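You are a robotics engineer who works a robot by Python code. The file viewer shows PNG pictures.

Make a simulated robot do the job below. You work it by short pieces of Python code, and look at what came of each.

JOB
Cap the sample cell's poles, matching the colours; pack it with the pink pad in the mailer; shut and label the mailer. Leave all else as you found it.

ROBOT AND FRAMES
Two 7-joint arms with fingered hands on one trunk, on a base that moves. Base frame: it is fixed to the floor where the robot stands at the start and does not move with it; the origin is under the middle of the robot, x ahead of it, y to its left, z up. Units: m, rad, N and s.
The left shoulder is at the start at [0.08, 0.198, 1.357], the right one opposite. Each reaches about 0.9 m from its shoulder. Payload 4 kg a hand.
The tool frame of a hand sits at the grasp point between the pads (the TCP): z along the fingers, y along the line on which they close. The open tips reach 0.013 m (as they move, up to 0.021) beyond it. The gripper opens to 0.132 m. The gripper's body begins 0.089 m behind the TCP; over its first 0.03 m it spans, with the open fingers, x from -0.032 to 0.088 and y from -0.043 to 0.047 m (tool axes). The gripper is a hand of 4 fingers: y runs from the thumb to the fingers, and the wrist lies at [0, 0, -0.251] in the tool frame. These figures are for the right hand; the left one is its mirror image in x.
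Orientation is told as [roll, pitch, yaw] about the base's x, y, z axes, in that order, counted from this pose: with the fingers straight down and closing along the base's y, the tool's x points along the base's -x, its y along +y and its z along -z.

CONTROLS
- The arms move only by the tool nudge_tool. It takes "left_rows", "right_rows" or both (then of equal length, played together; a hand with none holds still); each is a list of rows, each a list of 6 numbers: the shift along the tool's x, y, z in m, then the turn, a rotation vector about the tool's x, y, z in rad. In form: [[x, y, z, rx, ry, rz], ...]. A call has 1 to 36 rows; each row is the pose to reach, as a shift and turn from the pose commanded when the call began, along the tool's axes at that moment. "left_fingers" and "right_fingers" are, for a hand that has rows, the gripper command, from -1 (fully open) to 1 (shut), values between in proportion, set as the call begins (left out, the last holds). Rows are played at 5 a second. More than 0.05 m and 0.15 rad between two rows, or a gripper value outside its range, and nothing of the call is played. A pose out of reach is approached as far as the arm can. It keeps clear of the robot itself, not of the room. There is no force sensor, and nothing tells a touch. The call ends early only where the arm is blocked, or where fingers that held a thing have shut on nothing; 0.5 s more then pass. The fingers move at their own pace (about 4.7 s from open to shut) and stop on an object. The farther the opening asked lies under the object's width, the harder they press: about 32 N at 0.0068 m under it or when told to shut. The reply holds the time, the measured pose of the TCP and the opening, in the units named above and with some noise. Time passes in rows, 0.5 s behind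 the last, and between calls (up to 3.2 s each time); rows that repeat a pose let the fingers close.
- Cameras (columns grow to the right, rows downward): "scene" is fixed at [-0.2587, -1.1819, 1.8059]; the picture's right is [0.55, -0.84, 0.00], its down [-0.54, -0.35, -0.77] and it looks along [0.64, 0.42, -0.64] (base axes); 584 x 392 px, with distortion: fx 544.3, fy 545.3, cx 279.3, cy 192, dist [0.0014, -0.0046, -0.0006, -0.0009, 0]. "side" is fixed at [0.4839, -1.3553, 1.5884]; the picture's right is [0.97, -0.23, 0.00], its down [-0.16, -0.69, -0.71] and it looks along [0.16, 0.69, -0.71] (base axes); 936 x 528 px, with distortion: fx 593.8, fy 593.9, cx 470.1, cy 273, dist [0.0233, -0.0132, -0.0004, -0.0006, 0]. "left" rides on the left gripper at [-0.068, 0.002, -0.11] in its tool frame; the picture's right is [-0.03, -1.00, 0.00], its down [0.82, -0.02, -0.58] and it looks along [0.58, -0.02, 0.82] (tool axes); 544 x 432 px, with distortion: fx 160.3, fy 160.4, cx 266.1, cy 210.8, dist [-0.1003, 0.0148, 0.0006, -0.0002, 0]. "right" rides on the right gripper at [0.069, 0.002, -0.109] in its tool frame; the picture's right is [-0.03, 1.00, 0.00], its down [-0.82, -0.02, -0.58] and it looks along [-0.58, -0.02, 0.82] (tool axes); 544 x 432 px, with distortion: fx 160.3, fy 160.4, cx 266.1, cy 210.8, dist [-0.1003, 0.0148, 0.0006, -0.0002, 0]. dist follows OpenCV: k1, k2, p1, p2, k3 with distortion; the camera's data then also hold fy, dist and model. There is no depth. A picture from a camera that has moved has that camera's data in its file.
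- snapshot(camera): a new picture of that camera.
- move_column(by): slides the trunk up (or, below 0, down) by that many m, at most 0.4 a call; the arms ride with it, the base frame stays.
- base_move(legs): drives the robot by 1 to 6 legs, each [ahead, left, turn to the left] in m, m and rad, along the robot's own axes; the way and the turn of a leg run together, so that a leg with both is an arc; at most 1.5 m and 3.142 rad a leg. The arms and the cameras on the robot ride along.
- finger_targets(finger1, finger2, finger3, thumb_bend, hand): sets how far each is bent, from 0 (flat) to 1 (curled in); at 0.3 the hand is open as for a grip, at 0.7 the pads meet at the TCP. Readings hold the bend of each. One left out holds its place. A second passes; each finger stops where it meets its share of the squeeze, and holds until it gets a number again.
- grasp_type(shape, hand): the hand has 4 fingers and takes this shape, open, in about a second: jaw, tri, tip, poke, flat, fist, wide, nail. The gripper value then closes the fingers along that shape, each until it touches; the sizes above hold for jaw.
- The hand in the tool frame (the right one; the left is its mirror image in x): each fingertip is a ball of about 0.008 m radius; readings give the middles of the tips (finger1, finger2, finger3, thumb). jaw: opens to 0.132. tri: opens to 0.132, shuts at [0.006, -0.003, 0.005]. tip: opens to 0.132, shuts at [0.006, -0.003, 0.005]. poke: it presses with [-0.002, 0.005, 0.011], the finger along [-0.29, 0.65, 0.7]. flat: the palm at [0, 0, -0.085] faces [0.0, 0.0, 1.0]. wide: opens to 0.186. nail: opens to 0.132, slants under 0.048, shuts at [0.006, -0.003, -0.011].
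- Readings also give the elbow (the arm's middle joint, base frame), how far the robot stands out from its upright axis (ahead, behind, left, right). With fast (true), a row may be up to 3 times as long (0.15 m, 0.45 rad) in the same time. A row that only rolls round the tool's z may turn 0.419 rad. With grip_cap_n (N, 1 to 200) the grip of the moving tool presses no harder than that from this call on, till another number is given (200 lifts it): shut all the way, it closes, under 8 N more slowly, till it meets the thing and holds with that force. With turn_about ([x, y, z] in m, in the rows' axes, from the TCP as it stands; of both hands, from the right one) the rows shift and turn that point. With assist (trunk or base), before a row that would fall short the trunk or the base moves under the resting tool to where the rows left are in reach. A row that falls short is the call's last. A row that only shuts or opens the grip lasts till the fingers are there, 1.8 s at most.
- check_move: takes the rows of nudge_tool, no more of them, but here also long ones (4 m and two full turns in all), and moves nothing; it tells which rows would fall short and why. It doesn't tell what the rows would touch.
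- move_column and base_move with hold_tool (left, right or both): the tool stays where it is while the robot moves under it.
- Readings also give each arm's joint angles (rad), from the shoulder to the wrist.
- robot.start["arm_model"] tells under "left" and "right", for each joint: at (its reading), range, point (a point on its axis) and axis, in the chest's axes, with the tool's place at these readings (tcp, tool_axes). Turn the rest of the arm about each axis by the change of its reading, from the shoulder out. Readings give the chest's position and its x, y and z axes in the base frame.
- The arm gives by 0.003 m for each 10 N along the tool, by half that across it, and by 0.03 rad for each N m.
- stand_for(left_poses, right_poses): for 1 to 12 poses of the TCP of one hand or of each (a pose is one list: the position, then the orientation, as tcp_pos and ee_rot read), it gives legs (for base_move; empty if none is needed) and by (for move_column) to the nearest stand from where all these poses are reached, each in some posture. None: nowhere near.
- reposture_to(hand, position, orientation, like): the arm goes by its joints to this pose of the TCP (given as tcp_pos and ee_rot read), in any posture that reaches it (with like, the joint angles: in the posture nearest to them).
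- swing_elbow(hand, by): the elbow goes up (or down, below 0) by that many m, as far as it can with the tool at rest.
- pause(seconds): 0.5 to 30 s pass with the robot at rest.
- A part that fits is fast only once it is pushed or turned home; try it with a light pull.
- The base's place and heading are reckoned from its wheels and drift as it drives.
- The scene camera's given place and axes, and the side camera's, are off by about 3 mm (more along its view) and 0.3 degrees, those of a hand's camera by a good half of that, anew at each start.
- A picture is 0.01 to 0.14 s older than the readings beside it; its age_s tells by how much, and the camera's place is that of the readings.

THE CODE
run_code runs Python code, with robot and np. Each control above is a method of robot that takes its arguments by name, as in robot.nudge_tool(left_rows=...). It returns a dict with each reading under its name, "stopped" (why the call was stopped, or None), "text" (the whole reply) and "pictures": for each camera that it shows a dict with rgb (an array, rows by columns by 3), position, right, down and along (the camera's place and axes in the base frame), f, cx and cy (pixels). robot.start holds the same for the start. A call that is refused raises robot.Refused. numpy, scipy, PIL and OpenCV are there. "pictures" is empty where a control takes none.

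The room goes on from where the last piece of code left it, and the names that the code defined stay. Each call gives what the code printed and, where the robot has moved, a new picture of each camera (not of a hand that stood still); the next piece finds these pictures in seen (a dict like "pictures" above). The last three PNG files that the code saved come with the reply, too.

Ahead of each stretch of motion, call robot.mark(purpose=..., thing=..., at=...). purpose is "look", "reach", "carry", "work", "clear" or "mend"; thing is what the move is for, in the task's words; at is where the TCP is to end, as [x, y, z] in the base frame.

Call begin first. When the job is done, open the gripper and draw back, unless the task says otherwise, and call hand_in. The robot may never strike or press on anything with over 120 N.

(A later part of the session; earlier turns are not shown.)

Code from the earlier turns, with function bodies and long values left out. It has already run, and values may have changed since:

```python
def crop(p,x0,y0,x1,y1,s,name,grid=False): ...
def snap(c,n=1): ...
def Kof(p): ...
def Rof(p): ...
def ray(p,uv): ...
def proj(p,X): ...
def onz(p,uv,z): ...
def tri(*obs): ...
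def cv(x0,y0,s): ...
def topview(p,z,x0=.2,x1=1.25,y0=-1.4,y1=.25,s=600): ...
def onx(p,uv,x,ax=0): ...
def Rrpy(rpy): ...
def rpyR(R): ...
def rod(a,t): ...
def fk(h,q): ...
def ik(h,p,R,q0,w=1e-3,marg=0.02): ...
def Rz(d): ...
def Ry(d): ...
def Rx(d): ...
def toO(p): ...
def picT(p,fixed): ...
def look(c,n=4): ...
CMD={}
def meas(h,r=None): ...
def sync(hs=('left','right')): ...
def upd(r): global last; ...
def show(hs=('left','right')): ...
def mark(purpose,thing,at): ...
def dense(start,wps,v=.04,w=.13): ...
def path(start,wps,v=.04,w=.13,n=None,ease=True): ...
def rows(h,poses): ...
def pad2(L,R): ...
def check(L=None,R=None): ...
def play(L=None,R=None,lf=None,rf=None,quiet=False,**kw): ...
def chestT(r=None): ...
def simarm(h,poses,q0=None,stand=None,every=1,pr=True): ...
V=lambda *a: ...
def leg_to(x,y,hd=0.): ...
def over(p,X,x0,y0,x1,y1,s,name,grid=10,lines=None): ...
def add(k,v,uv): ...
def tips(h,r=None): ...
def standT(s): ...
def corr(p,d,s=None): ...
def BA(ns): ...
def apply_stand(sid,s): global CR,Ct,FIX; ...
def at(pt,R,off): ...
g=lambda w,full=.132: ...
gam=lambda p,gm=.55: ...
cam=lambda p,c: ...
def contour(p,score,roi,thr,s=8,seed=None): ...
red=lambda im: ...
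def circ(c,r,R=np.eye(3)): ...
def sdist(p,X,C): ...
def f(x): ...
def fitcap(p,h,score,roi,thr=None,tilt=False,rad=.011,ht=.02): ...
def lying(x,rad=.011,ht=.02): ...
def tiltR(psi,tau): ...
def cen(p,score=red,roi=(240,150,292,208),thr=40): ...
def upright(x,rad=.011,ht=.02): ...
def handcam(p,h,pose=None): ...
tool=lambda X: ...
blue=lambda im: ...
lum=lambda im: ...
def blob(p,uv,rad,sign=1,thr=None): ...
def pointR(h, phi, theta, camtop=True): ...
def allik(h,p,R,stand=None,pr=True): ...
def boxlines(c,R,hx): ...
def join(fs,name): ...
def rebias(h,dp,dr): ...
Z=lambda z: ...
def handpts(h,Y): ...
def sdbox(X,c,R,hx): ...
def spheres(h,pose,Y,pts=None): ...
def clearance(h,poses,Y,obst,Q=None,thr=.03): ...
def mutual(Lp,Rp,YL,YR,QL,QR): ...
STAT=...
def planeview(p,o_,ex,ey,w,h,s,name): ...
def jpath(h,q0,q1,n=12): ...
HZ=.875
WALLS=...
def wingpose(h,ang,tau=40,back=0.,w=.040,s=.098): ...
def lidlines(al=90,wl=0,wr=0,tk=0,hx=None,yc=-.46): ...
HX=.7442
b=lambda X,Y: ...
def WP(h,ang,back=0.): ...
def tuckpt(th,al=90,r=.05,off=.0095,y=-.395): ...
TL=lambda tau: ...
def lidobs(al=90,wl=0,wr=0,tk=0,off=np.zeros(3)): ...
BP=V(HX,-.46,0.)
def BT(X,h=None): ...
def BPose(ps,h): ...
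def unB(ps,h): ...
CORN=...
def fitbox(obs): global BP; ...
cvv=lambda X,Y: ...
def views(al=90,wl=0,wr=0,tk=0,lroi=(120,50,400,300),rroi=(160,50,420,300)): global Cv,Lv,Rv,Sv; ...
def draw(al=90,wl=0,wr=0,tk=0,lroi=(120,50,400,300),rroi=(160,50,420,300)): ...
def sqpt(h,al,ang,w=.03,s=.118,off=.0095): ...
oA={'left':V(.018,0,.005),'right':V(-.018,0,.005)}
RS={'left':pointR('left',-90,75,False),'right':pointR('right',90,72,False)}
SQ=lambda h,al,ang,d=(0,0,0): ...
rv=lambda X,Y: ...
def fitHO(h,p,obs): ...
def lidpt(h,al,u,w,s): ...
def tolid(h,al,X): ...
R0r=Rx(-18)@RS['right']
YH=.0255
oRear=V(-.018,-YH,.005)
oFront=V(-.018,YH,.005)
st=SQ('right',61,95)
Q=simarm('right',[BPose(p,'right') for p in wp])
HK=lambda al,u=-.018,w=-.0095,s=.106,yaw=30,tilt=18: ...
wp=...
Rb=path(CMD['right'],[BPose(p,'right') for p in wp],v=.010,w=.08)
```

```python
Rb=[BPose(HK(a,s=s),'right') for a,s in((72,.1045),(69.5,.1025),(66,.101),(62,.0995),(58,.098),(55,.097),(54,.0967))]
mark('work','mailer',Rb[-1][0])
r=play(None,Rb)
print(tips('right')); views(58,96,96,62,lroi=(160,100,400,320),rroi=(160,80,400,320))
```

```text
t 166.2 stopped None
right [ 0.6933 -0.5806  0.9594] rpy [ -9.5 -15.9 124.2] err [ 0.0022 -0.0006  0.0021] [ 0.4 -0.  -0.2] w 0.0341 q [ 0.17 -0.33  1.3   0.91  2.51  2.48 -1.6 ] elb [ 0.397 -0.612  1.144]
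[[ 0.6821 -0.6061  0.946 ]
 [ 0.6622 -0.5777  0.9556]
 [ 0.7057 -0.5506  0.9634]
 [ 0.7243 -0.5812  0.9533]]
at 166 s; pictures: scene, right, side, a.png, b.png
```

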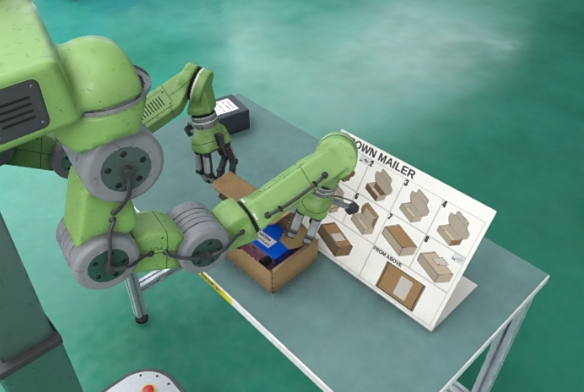

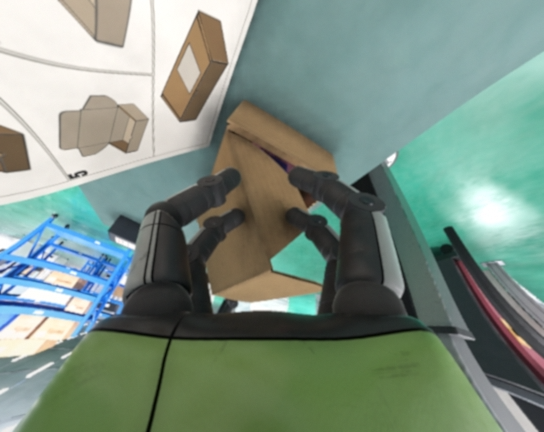

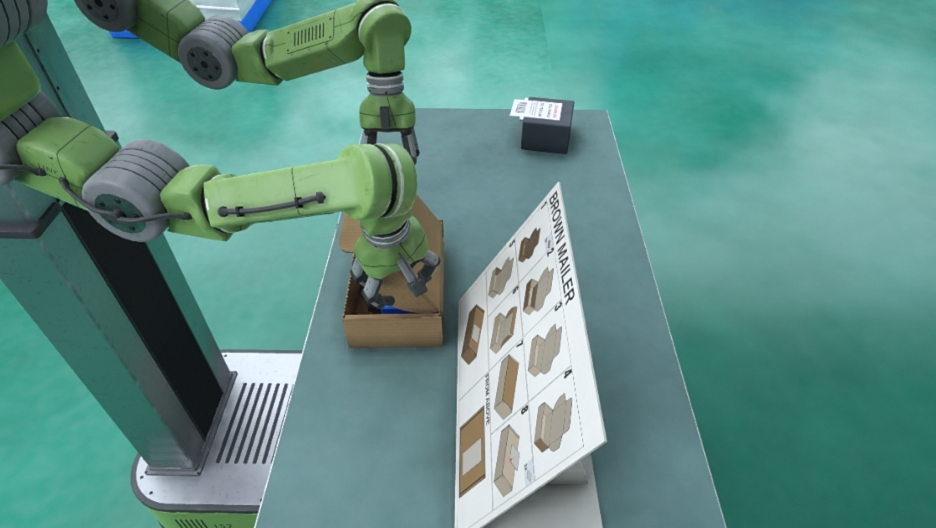

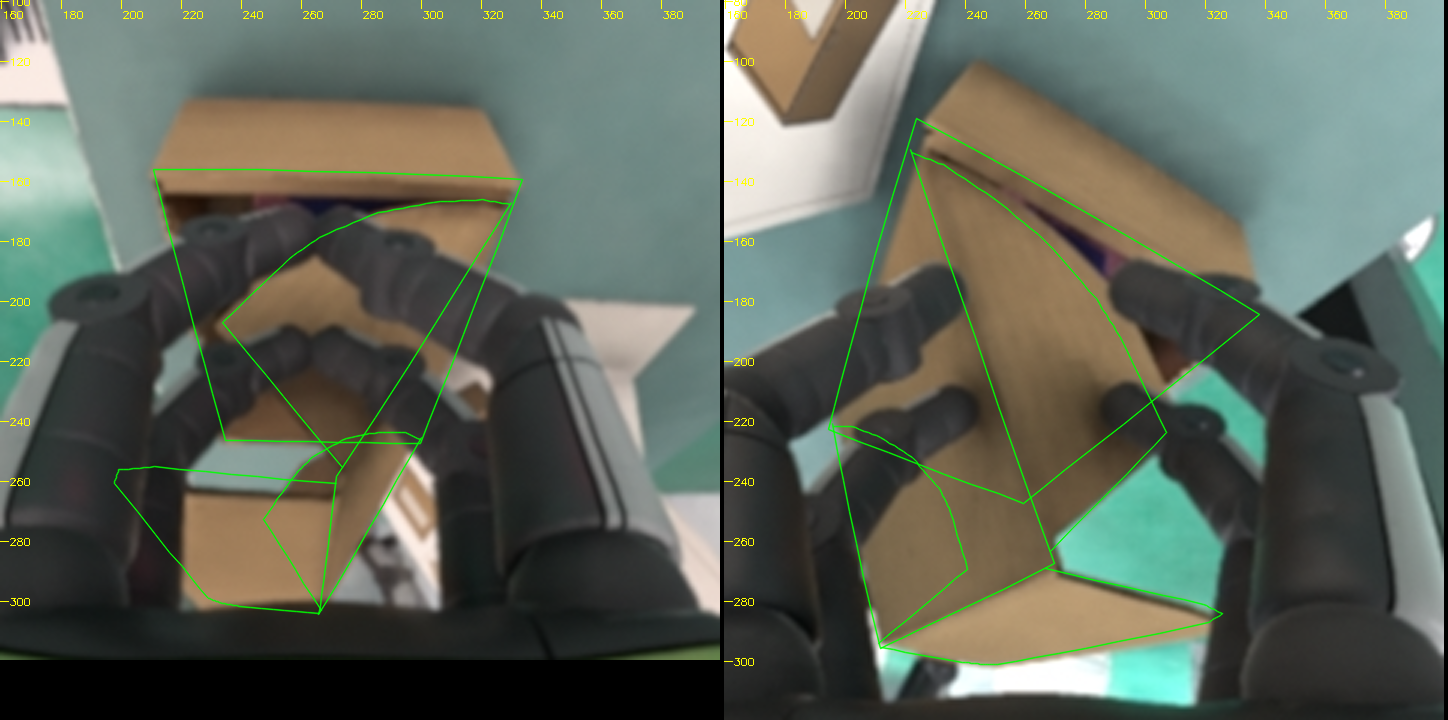

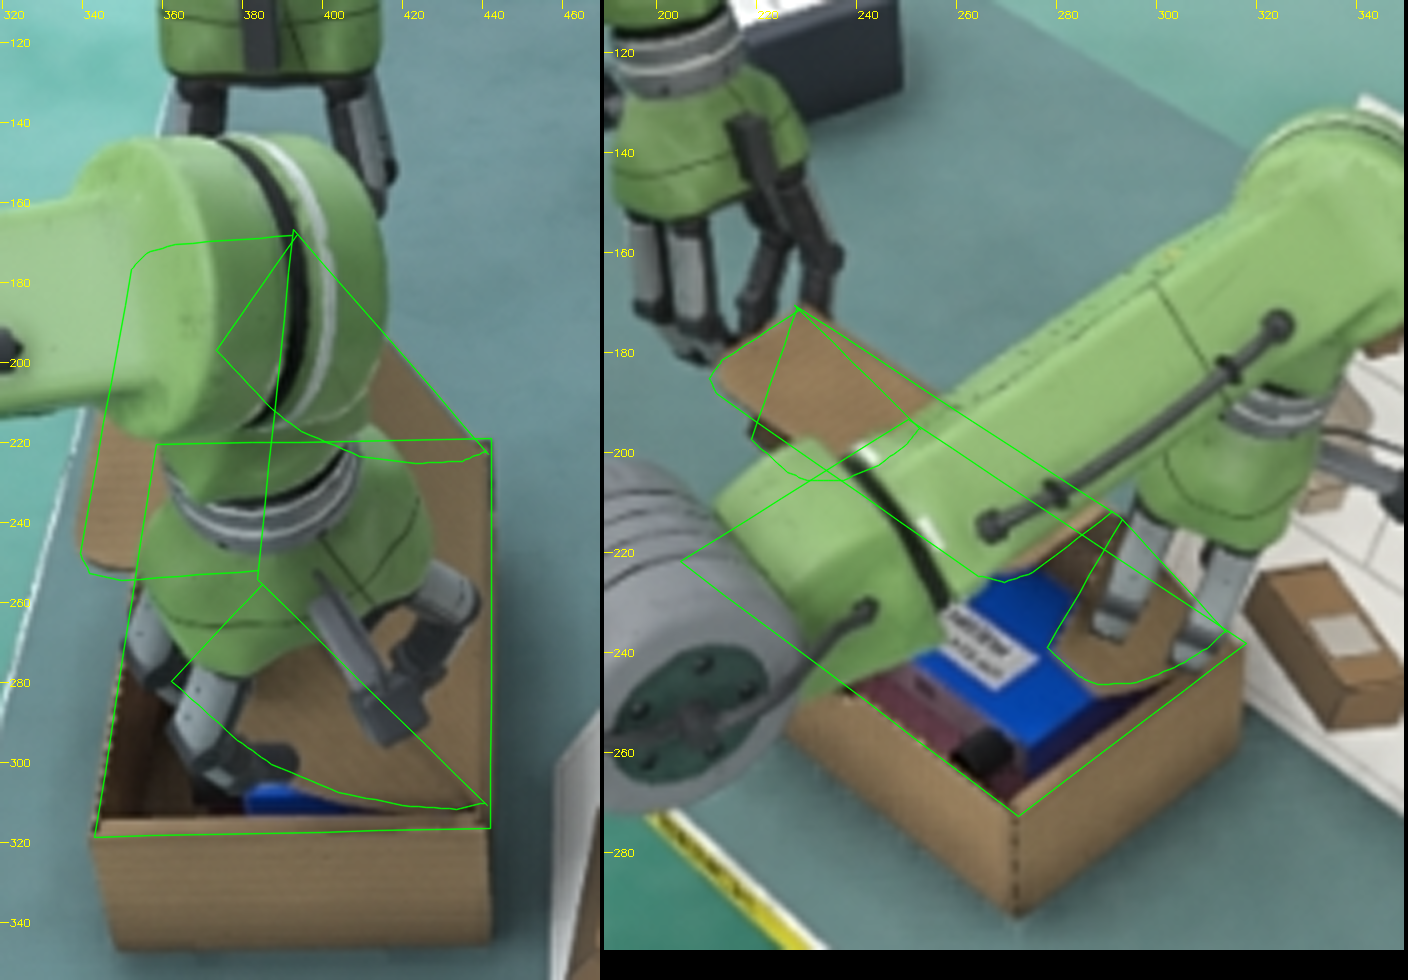

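```python
draw(58,96,96,62)
BP[0]-=.0012
YT=-.435
def TK(th,al=30,r=.051,psi=180,tau=18,d=(0,0,0),off=.0095): return at(tuckpt(th,al,r,off,YT)+V(*d),tiltR(psi,tau),oA['left'])
print(tiltR(90,15).round(3))
# timing: rows
ra=[53,50.5,47,43,39,35,31.5,29,27.5]; rs=np.interp(ra,[27,54],[.089,.0967])
Rn=[HK(a,s=s) for a,s in zip(ra,rs)]
act=[a+3.5 for a in ra]
Ln=[SQ('left',a+3,95) for a in act[:4]]
wl=[at(sqpt('left',45,95)+V(-.006,.008,.002),RS['left'],oA['left']),at(V(.635,-.318,.956),tiltR(110,15),oA['left']),at(V(.59,-.335,.968),tiltR(138,16),oA['left']),at(V(.563,-.39,.962),tiltR(165,17),oA['left']),TK(50,30.5)]
Ln+=path(Ln[-1],wl,v=.022,w=.125)
print(len(Ln))
Lb=[BPose(p,'left') for p in Ln]; Rb=[BPose(p,'right') for p in Rn]
QL=simarm('left',Lb,every=3); QR=simarm('right',Rb,every=4)
alf=lambda i: act[min(i,len(act)-1)]
for i in range(3,len(Ln),2): clearance('left',Ln[i:i+1],.0063,{**STAT,**WALLS,**lidobs(alf(i),92,95,62)},QL[i:i+1],.025)
mutual(Lb,Rb,.0063,YH,QL,QR)
L2=[TK(t,30.5) for t in(62,75,90,100,109)]
Q2=simarm('left',[BPose(p,'left') for p in L2],q0=QL[-1][0])
for p,t,q in zip(L2,(62,75,90,100,109),Q2): clearance('left',[p],.0063,{**STAT,**WALLS,**lidobs(30.5,92,95,t)},[q],.025)
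mutual([BPose(p,'left') for p in L2],Rb[-1:],.0063,YH,Q2,QR[-1:])
r=check(Lb+[BPose(p,'left') for p in L2],Rb)
```

```text
[[-0.    -1.    -0.   ]
 [-0.966  0.    -0.259]
 [ 0.259  0.    -0.966]]
20
0 e0.000 [-0.19 -0.52  1.33  1.12  2.53  2.36 -0.55] elb [ 0.36 -0.21  1.13] wr [ 0.65 -0.27  1.2 ]
3 e0.000 [-0.2  -0.57  1.29  1.18  2.56  2.3  -0.52] elb [ 0.34 -0.21  1.12] wr [ 0.64 -0.27  1.19]
6 e0.000 [-0.16 -0.68  1.28  1.32  2.56  2.28 -0.36] elb [ 0.31 -0.2   1.12] wr [ 0.61 -0.25  1.19]
9 e0.000 [-0.22 -0.78  1.23  1.55  2.52  2.25  0.07] elb [ 0.28 -0.2   1.11] wr [ 0.57 -0.26  1.2 ]
12 e0.000 [-0.44 -0.87  1.12  1.79  2.42  2.19  0.64] elb [ 0.25 -0.18  1.1 ] wr [ 0.51 -0.3   1.21]
15 e0.000 [-0.77 -0.78  1.04  1.79  2.19  2.24  1.23] elb [ 0.27 -0.17  1.09] wr [ 0.47 -0.37  1.2 ]
18 e0.000 [-0.95 -0.58  0.98  1.61  2.03  2.3   1.61] elb [ 0.3  -0.2   1.09] wr [ 0.47 -0.44  1.18]
19 e0.000 [-0.97 -0.55  0.97  1.58  2.02  2.3   1.65] elb [ 0.3  -0.21  1.08] wr [ 0.47 -0.45  1.18]
0 e0.000 [ 0.16 -0.35  1.3   0.92  2.5   2.48 -1.6 ] elb [ 0.39 -0.61  1.14] wr [ 0.69 -0.66  1.2 ]
4 e0.000 [ 0.17 -0.41  1.28  0.98  2.53  2.44 -1.58] elb [ 0.38 -0.61  1.13] wr [ 0.68 -0.66  1.18]
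8 e0.000 [ 0.18 -0.44  1.24  1.01  2.56  2.39 -1.56] elb [ 0.37 -0.61  1.12] wr [ 0.67 -0.66  1.16]
left {'lid': (0.0018, 0, 'tip'), 'tuck': (0.0099, 0, 'mid'), 'wingL': (-0.002, 0, 'tip')}
left {'lid': (0.0145, 0, 'tip'), 'tuck': (0.0187, 0, 'tip'), 'wingL': (0.0106, 0, 'tip')}
left {'lid': (0.0232, 0, 'tip'), 'wingL': (0.0219, 0, 'tip')}
left {'lid': (0.0208, 0, 'tip'), 'wingL': (0.0206, 0, 'tip')}
left {'tuck': (0.0244, 0, 'tip')}
left {'tuck': (0.0243, 0, 'tip')}
left {}
left {'tuck': (0.0174, 0, 'tip')}
left {'tuck': (0.0094, 0, 'tip')}
mutual (0.071, 19, 'wrist', 'elbow')
0 e0.000 [-0.96 -0.53  0.93  1.58  2.05  2.26  1.68] elb [ 0.3  -0.21  1.08] wr [ 0.47 -0.45  1.17]
1 e0.000 [-0.94 -0.51  0.9   1.57  2.09  2.22  1.7 ] elb [ 0.3  -0.21  1.08] wr [ 0.48 -0.45  1.16]
2 e0.000 [-0.92 -0.49  0.86  1.55  2.12  2.17  1.71] elb [ 0.31 -0.21  1.08] wr [ 0.49 -0.45  1.15]
3 e0.000 [-0.9  -0.47  0.85  1.54  2.14  2.14  1.72] elb [ 0.31 -0.21  1.07] wr [ 0.49 -0.45  1.14]
4 e0.000 [-0.88 -0.45  0.83  1.52  2.16  2.12  1.72] elb [ 0.31 -0.22  1.07] wr [ 0.5  -0.45  1.14]
left {'tuck': (0.0, 0, 'tip')}
left {'tuck': (0.0, 0, 'tip')}
left {'tuck': (0.0, 0, 'tip')}
left {'wF': (0.0239, 0, 'tip'), 'tuck': (-0.0, 0, 'tip')}
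left {'wF': (0.02, 0, 'tip'), 'lid': (0.0221, 0, 'mid'), 'tuck': (0.0, 0, 'tip')}
mutual (0.07, 0, 'wrist', 'elbow')
25 rows: every row is in reach
left fingertips at the last pose, as now bent (base frame): [[0.43, -0.574, 0.89], [0.463, -0.582, 0.901], [0.466, -0.569, 0.901], [0.432, -0.561, 0.891]]
right fingertips at the last pose, as now bent (base frame): [[0.479, -0.749, 0.908], [0.468, -0.716, 0.918], [0.516, -0.701, 0.925], [0.527, -0.735, 0.915]]
at 166 s; pictures: scene, side, a.png, b.png
```

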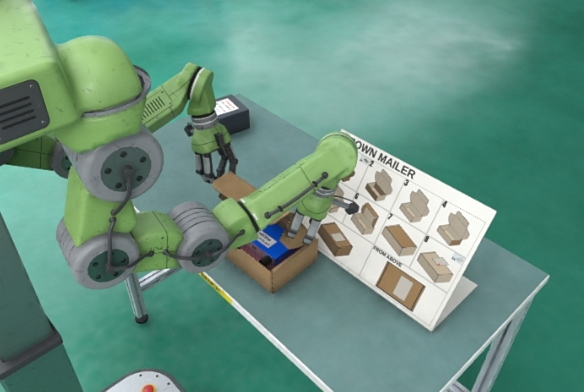

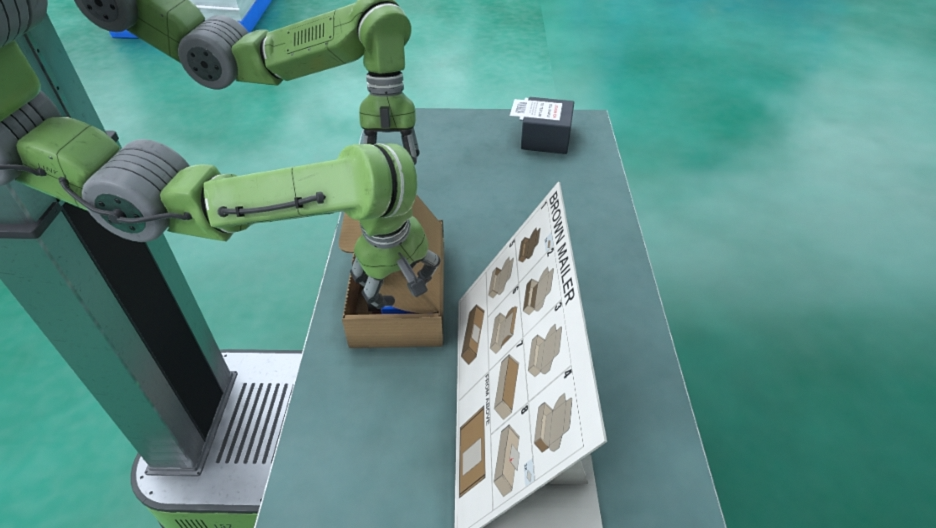

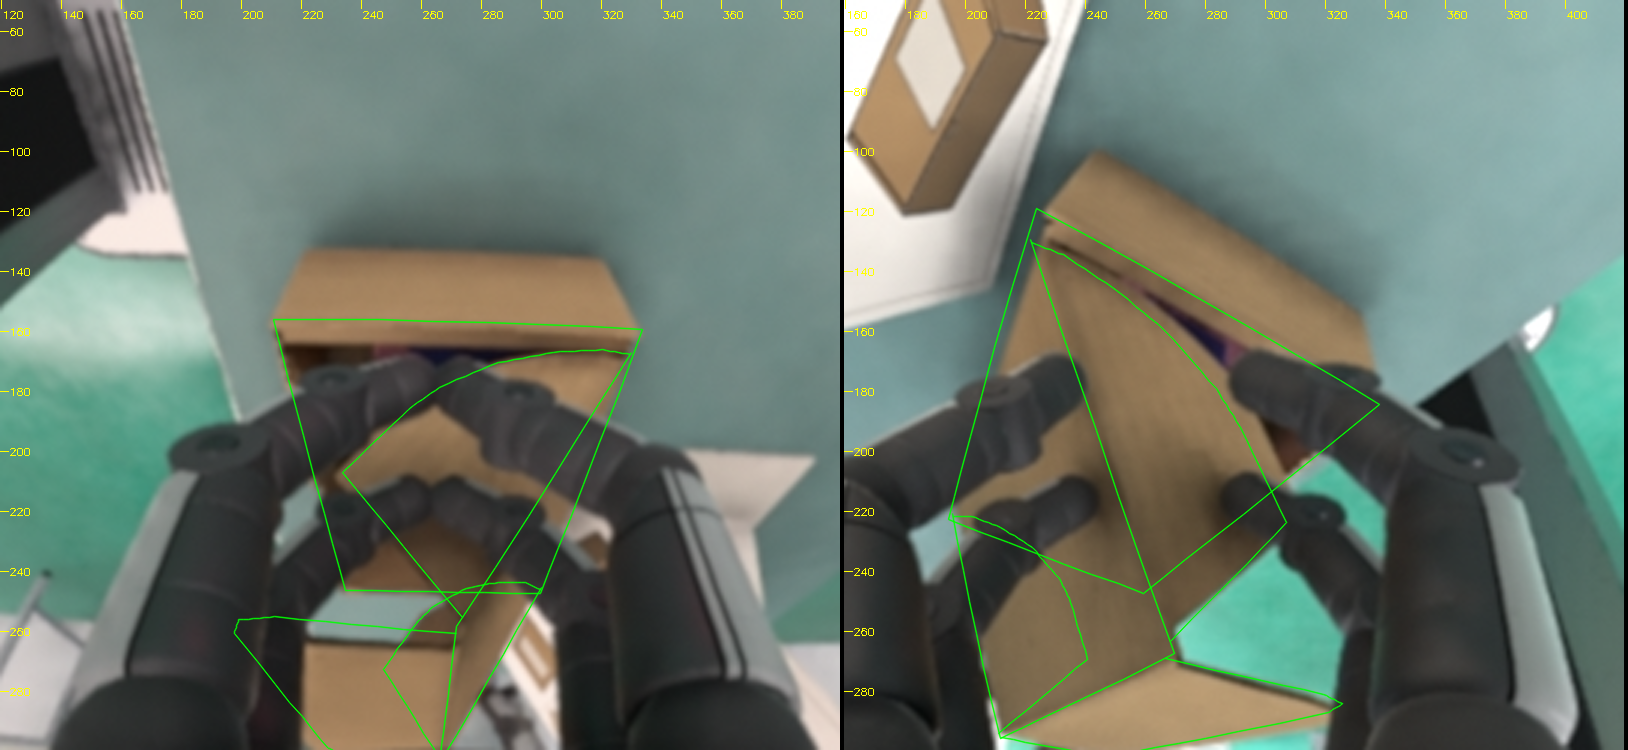

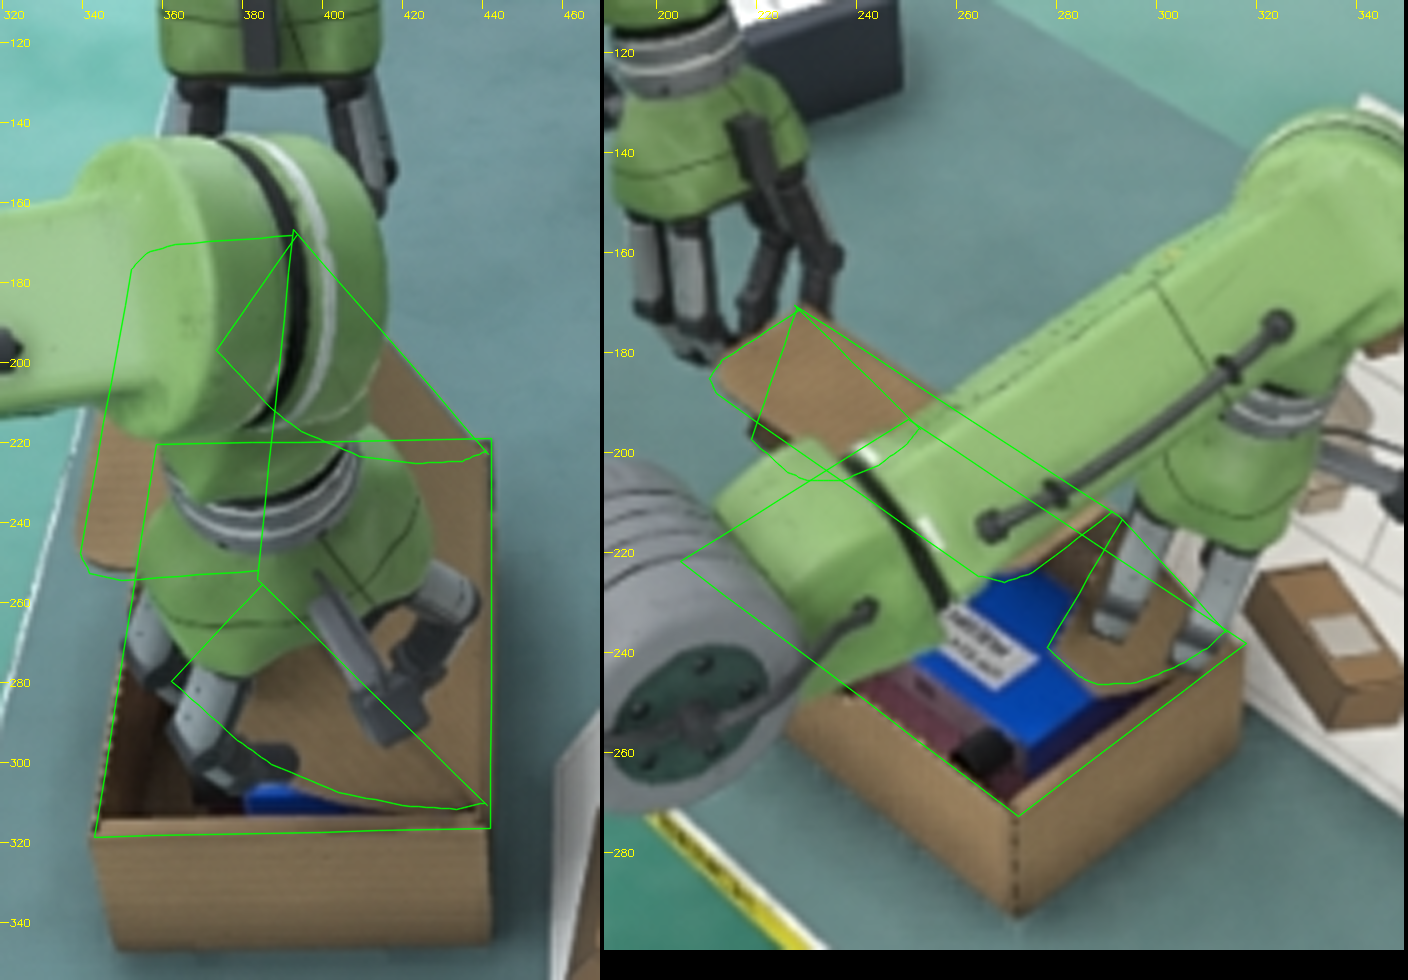

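```python
YT=-.425
rs=np.interp(ra,[27,54],[.091,.0967]); Rn=[HK(a,s=s) for a,s in zip(ra,rs)]
Ln=[SQ('left',a+3,95) for a in act[:6]]
wl=[at(sqpt('left',37,95)+V(-.006,.008,.003),RS['left'],oA['left']),at(V(.628,-.316,.942),tiltR(108,15),oA['left']),at(V(.588,-.332,.962),tiltR(136,16),oA['left']),at(V(.563,-.383,.960),tiltR(165,17),oA['left']),TK(50,31.5)]
Ln+=path(Ln[-1],wl,v=.022,w=.125)[1:]
Lb=[BPose(p,'left') for p in Ln]; Rb=[BPose(p,'right') for p in Rn]
QL=simarm('left',Lb,pr=False)
for i in range(7,len(Ln),3): clearance('left',Ln[i:i+1],.0063,{**STAT,**WALLS,**lidobs(alf(i),92,95,62)},QL[i:i+1],.025)
mark('work','mailer',Lb[-1][0])
r=play(Lb,Rb)
print(tips('right')); views(31.5,91,96,62,lroi=(130,100,410,320),rroi=(160,80,400,320))
```

```text
left {'lid': (0.0237, 0, 'tip'), 'wingL': (0.0204, 0, 'tip')}
left {'lid': (0.0214, 0, 'tip'), 'wingL': (0.0211, 0, 'tip')}
left {'tuck': (0.0222, 0, 'tip')}
left {'tuck': (0.0243, 0, 'tip')}
left {'tuck': (0.0138, 0, 'tip')}
t 170.9 stopped None
left [ 0.5462 -0.4356  0.942 ] rpy [  -0.3   18.2 -177.2] err [-0.0014 -0.0001 -0.002 ] [ 0.3 -0.2 -0.1] w 0.0001 q [-0.95 -0.59  0.99  1.61  2.02  2.31  1.62] elb [ 0.297 -0.205  1.083]
right [ 0.6651 -0.5816  0.9244] rpy [ -9.4 -15.8 124.2] err [ 0.0025 -0.0002  0.0004] [ 0.3  0.  -0.1] w 0.0347 q [ 0.18 -0.47  1.3   0.97  2.58  2.37 -1.56] elb [ 0.368 -0.607  1.127]
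[[ 0.654  -0.6072  0.9111]
 [ 0.6341 -0.5787  0.9206]
 [ 0.6775 -0.5516  0.9283]
 [ 0.6961 -0.5823  0.9183]]
at 171 s; pictures: scene, right, left, side, a.png, b.png
```

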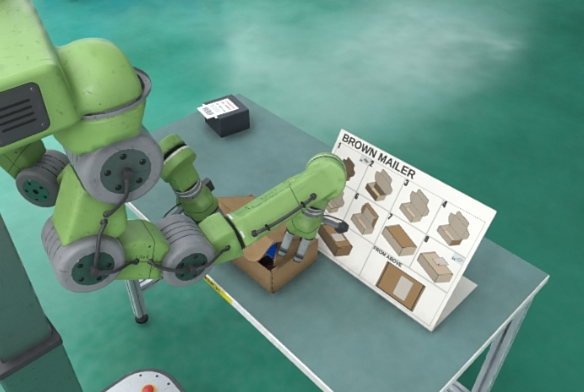

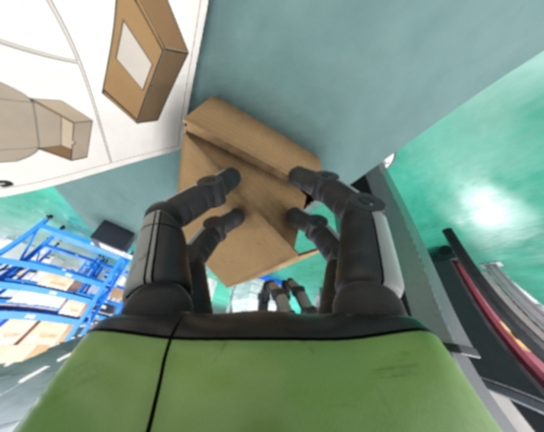

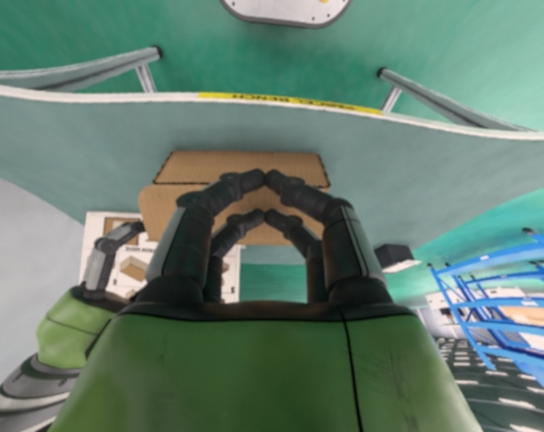

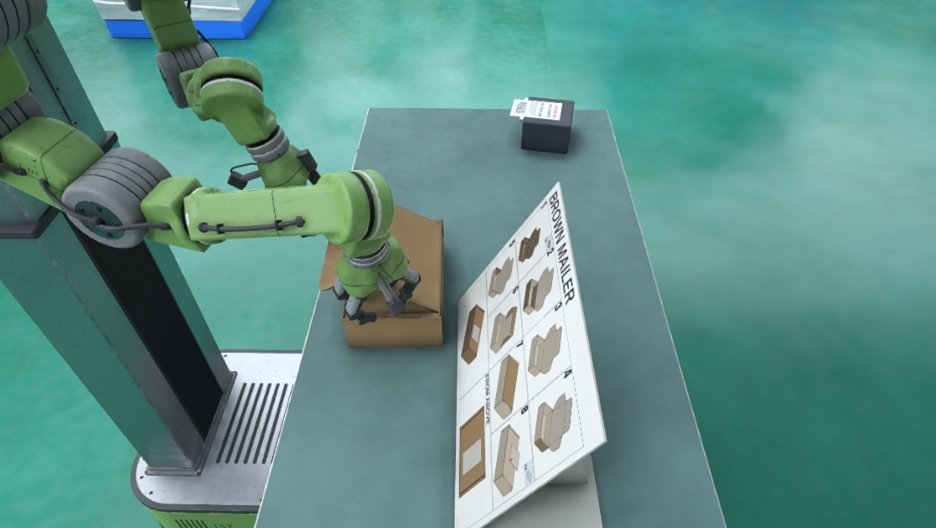

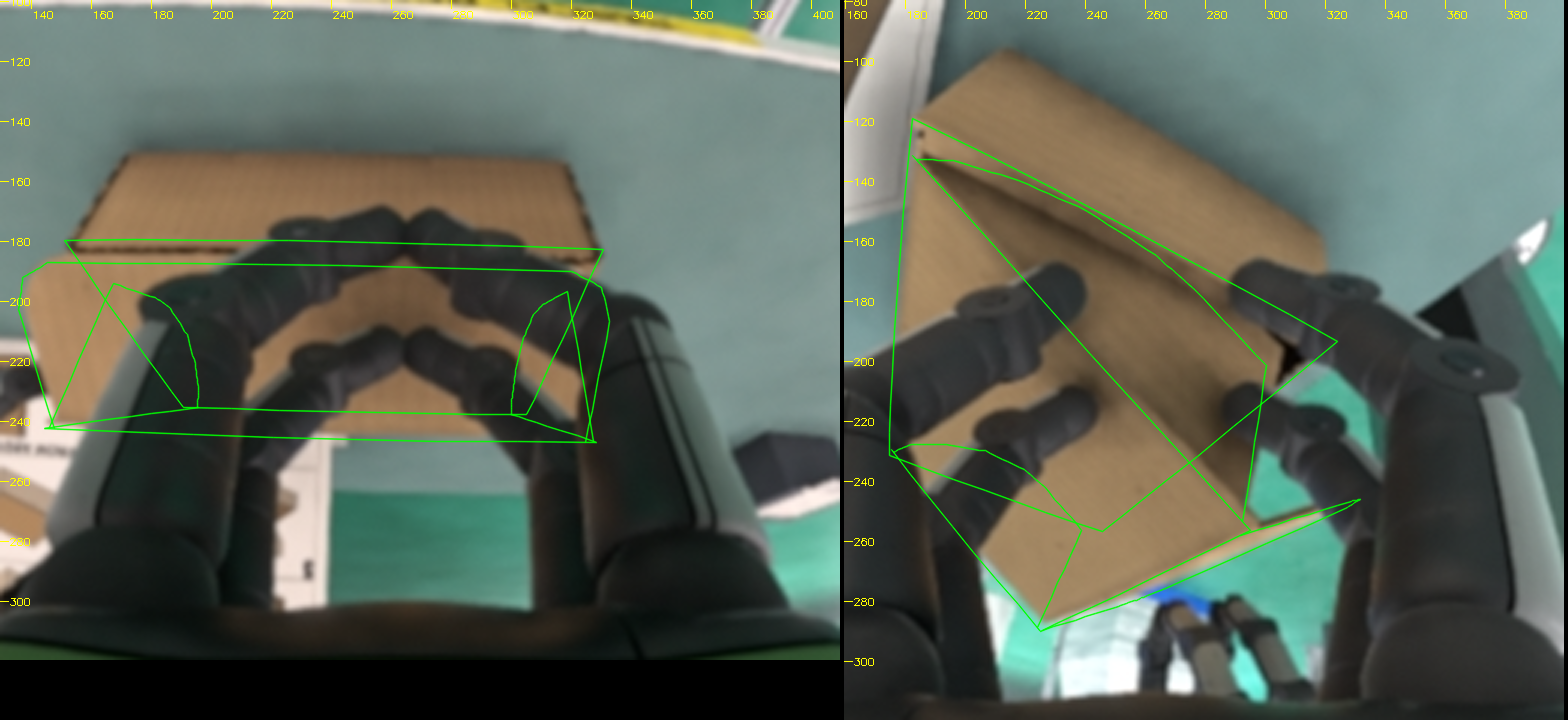

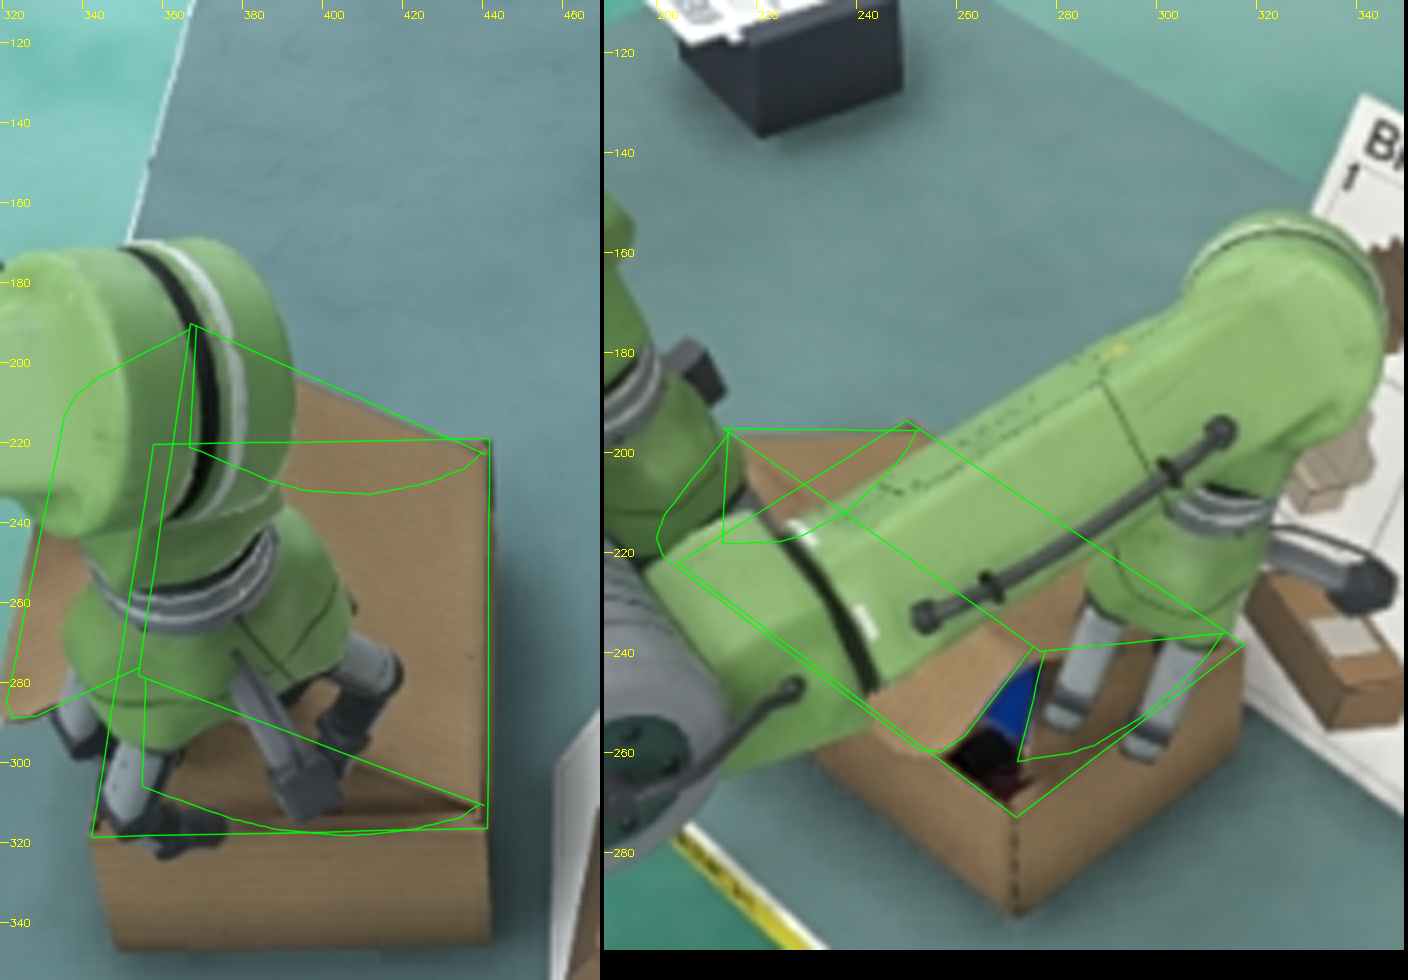

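```python
dL=(.002,0,.002)
Lb=[BPose(TK(t,30.5,r=r_,d=dL),'left') for t,r_ in((56,.052),(64,.052),(73,.0515),(82,.0505),(91,.0495),(99,.0485),(105,.048),(108,.0475),(109,.0475))]
mark('work','mailer',Lb[-1][0])
r=play(Lb,None)
print(tips('left')); views(30.5,91,96,108,lroi=(130,100,410,320),rroi=(160,80,400,320))
```

```text
t 173.0 stopped None
left [ 0.5794 -0.4323  0.9062] rpy [  -0.3   18.2 -177.3] err [-0.0014  0.0014 -0.0001] [ 0.3 -0.2 -0.2] w 0.0001 q [-0.86 -0.49  0.86  1.56  2.15  2.14  1.67] elb [ 0.304 -0.21   1.074]
[[ 0.5641 -0.44    0.896 ]
 [ 0.5974 -0.4381  0.9081]
 [ 0.597  -0.4259  0.9074]
 [ 0.5638 -0.4273  0.8956]]
at 173 s; pictures: scene, left, side, a.png, b.png
```

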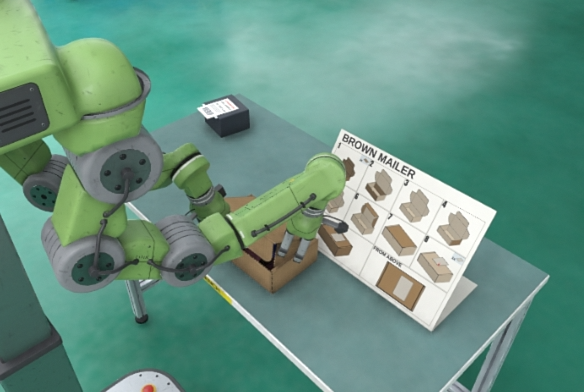

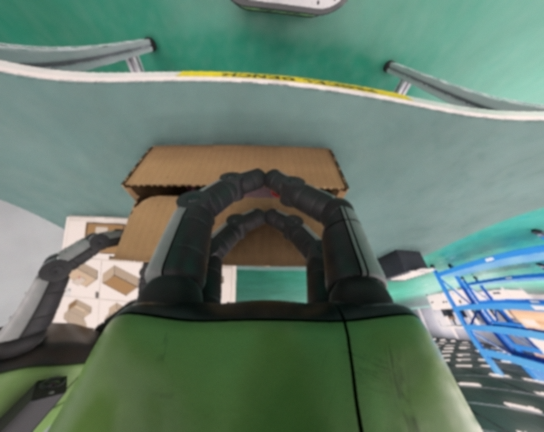

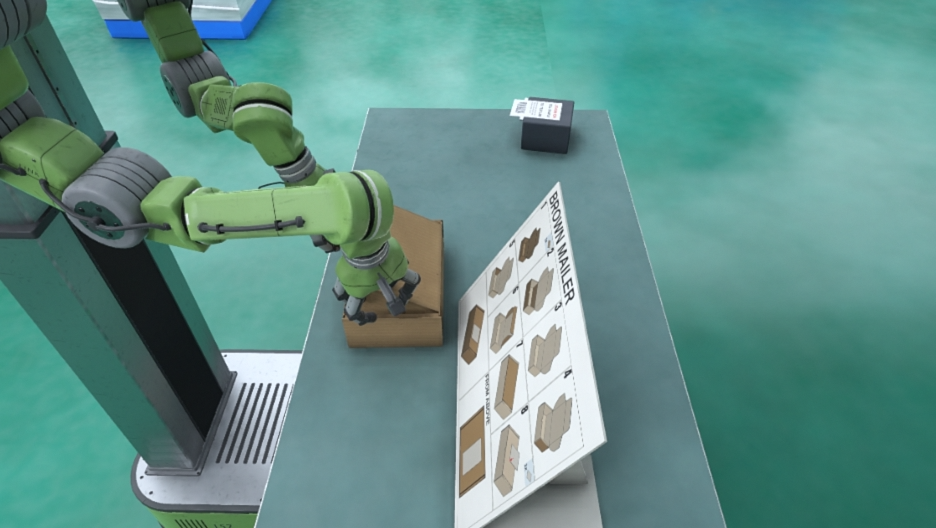

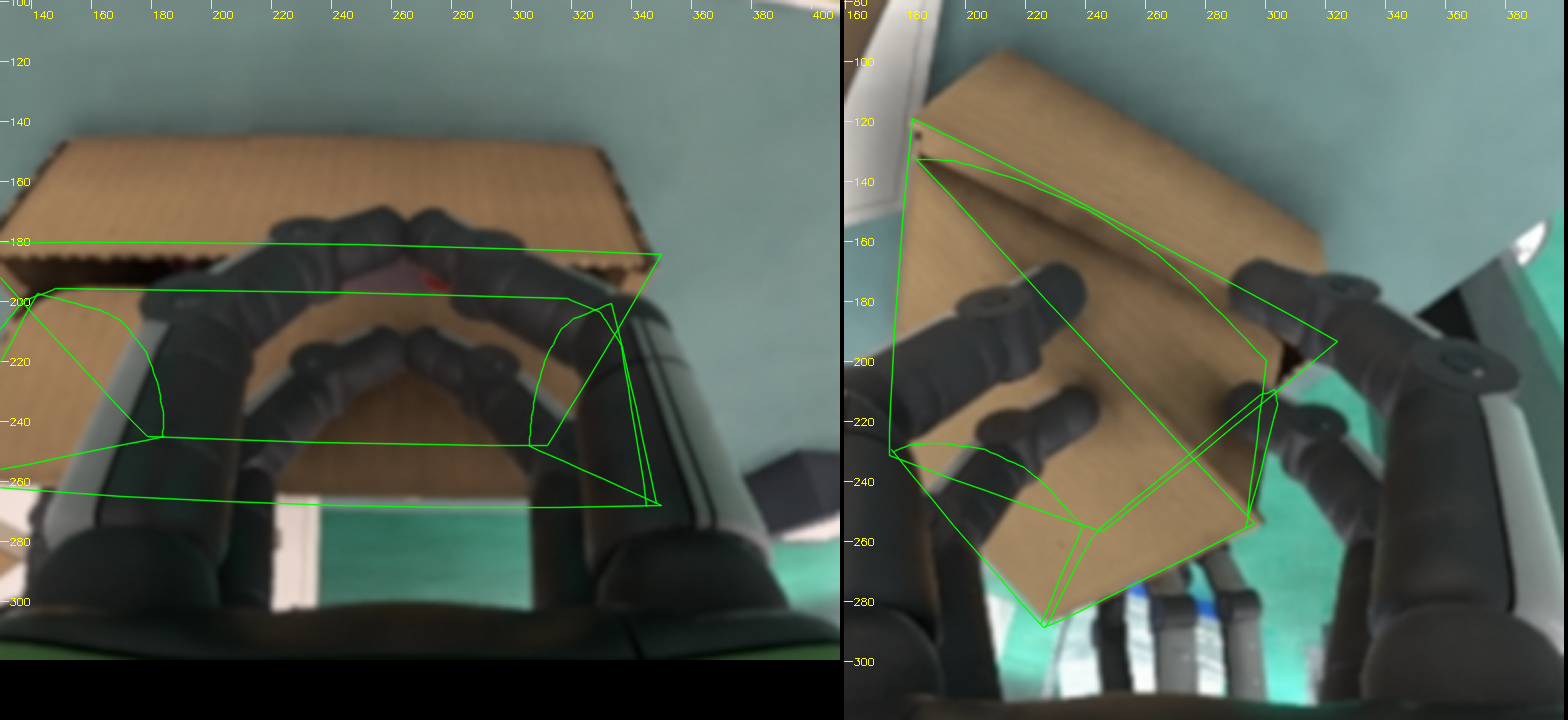

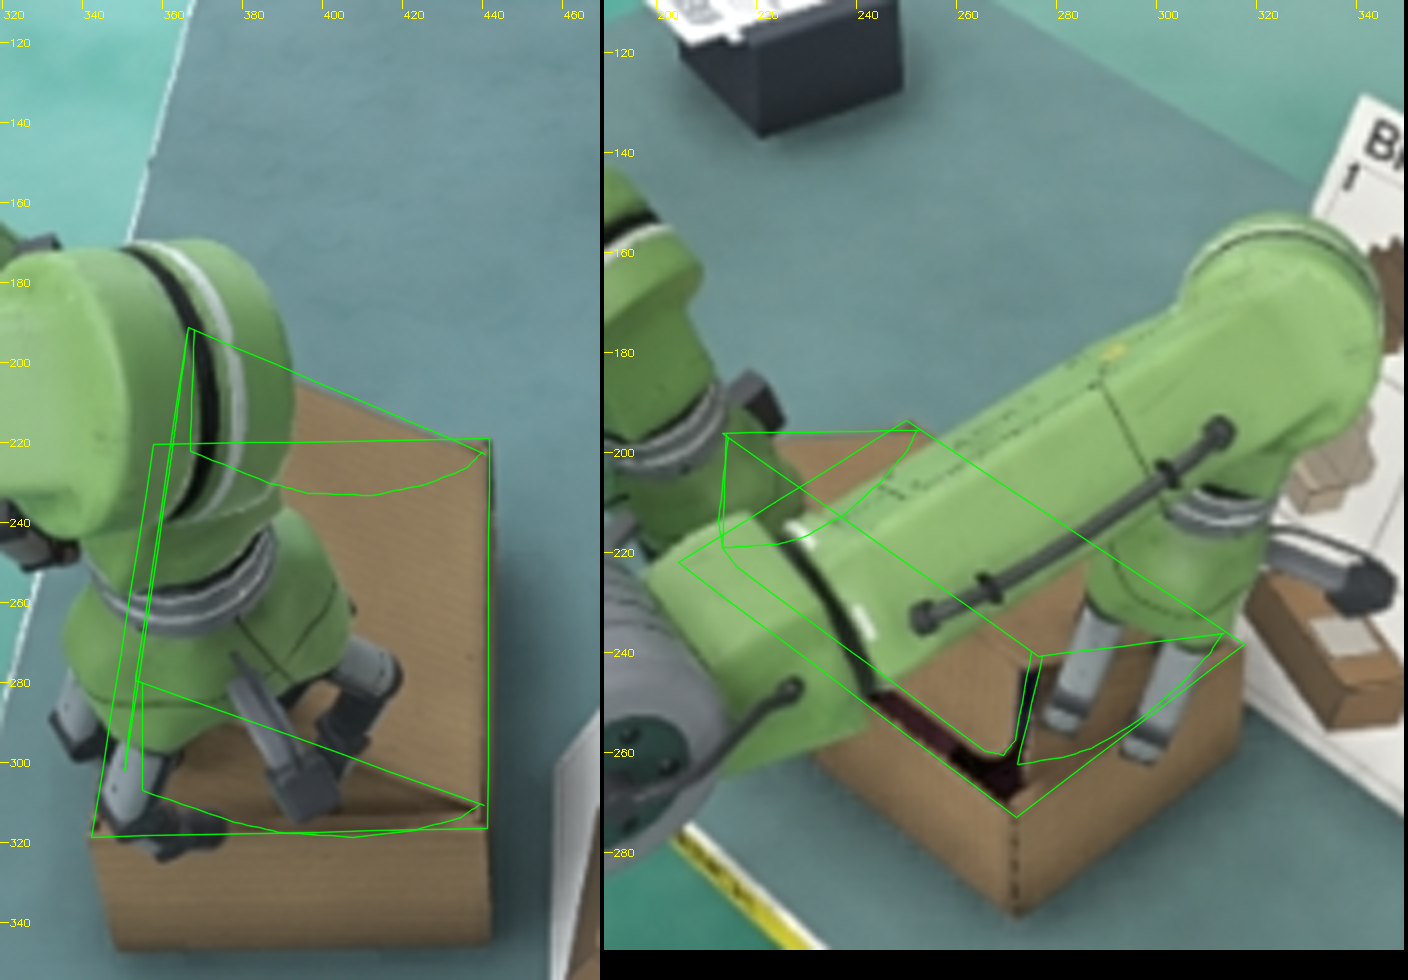

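```python
print(CORN)
over(Lv,None,105,135,205,275,7,'t1.png',10);over(Lv,None,290,135,390,275,7,'t2.png',10);join(['t1.png','t2.png'],'a.png')
over(Cv,None,225,215,325,300,10,'b.png',10)
```

```text
{'FRb': array([ 0.5897, -0.58  ,  0.802 ]), 'BRb': array([ 0.7457, -0.58  ,  0.802 ]), 'FRt': array([ 0.5897, -0.58  ,  0.875 ]), 'BRt': array([ 0.7457, -0.58  ,  0.875 ]), 'FLt': array([ 0.5897, -0.34  ,  0.875 ]), 'FLb': array([ 0.5897, -0.34  ,  0.802 ]), 'BLt': array([ 0.7457, -0.34  ,  0.875 ]), 'BLb': array([ 0.7457, -0.34  ,  0.802 ])}
at 173 s; pictures: a.png, b.png
```

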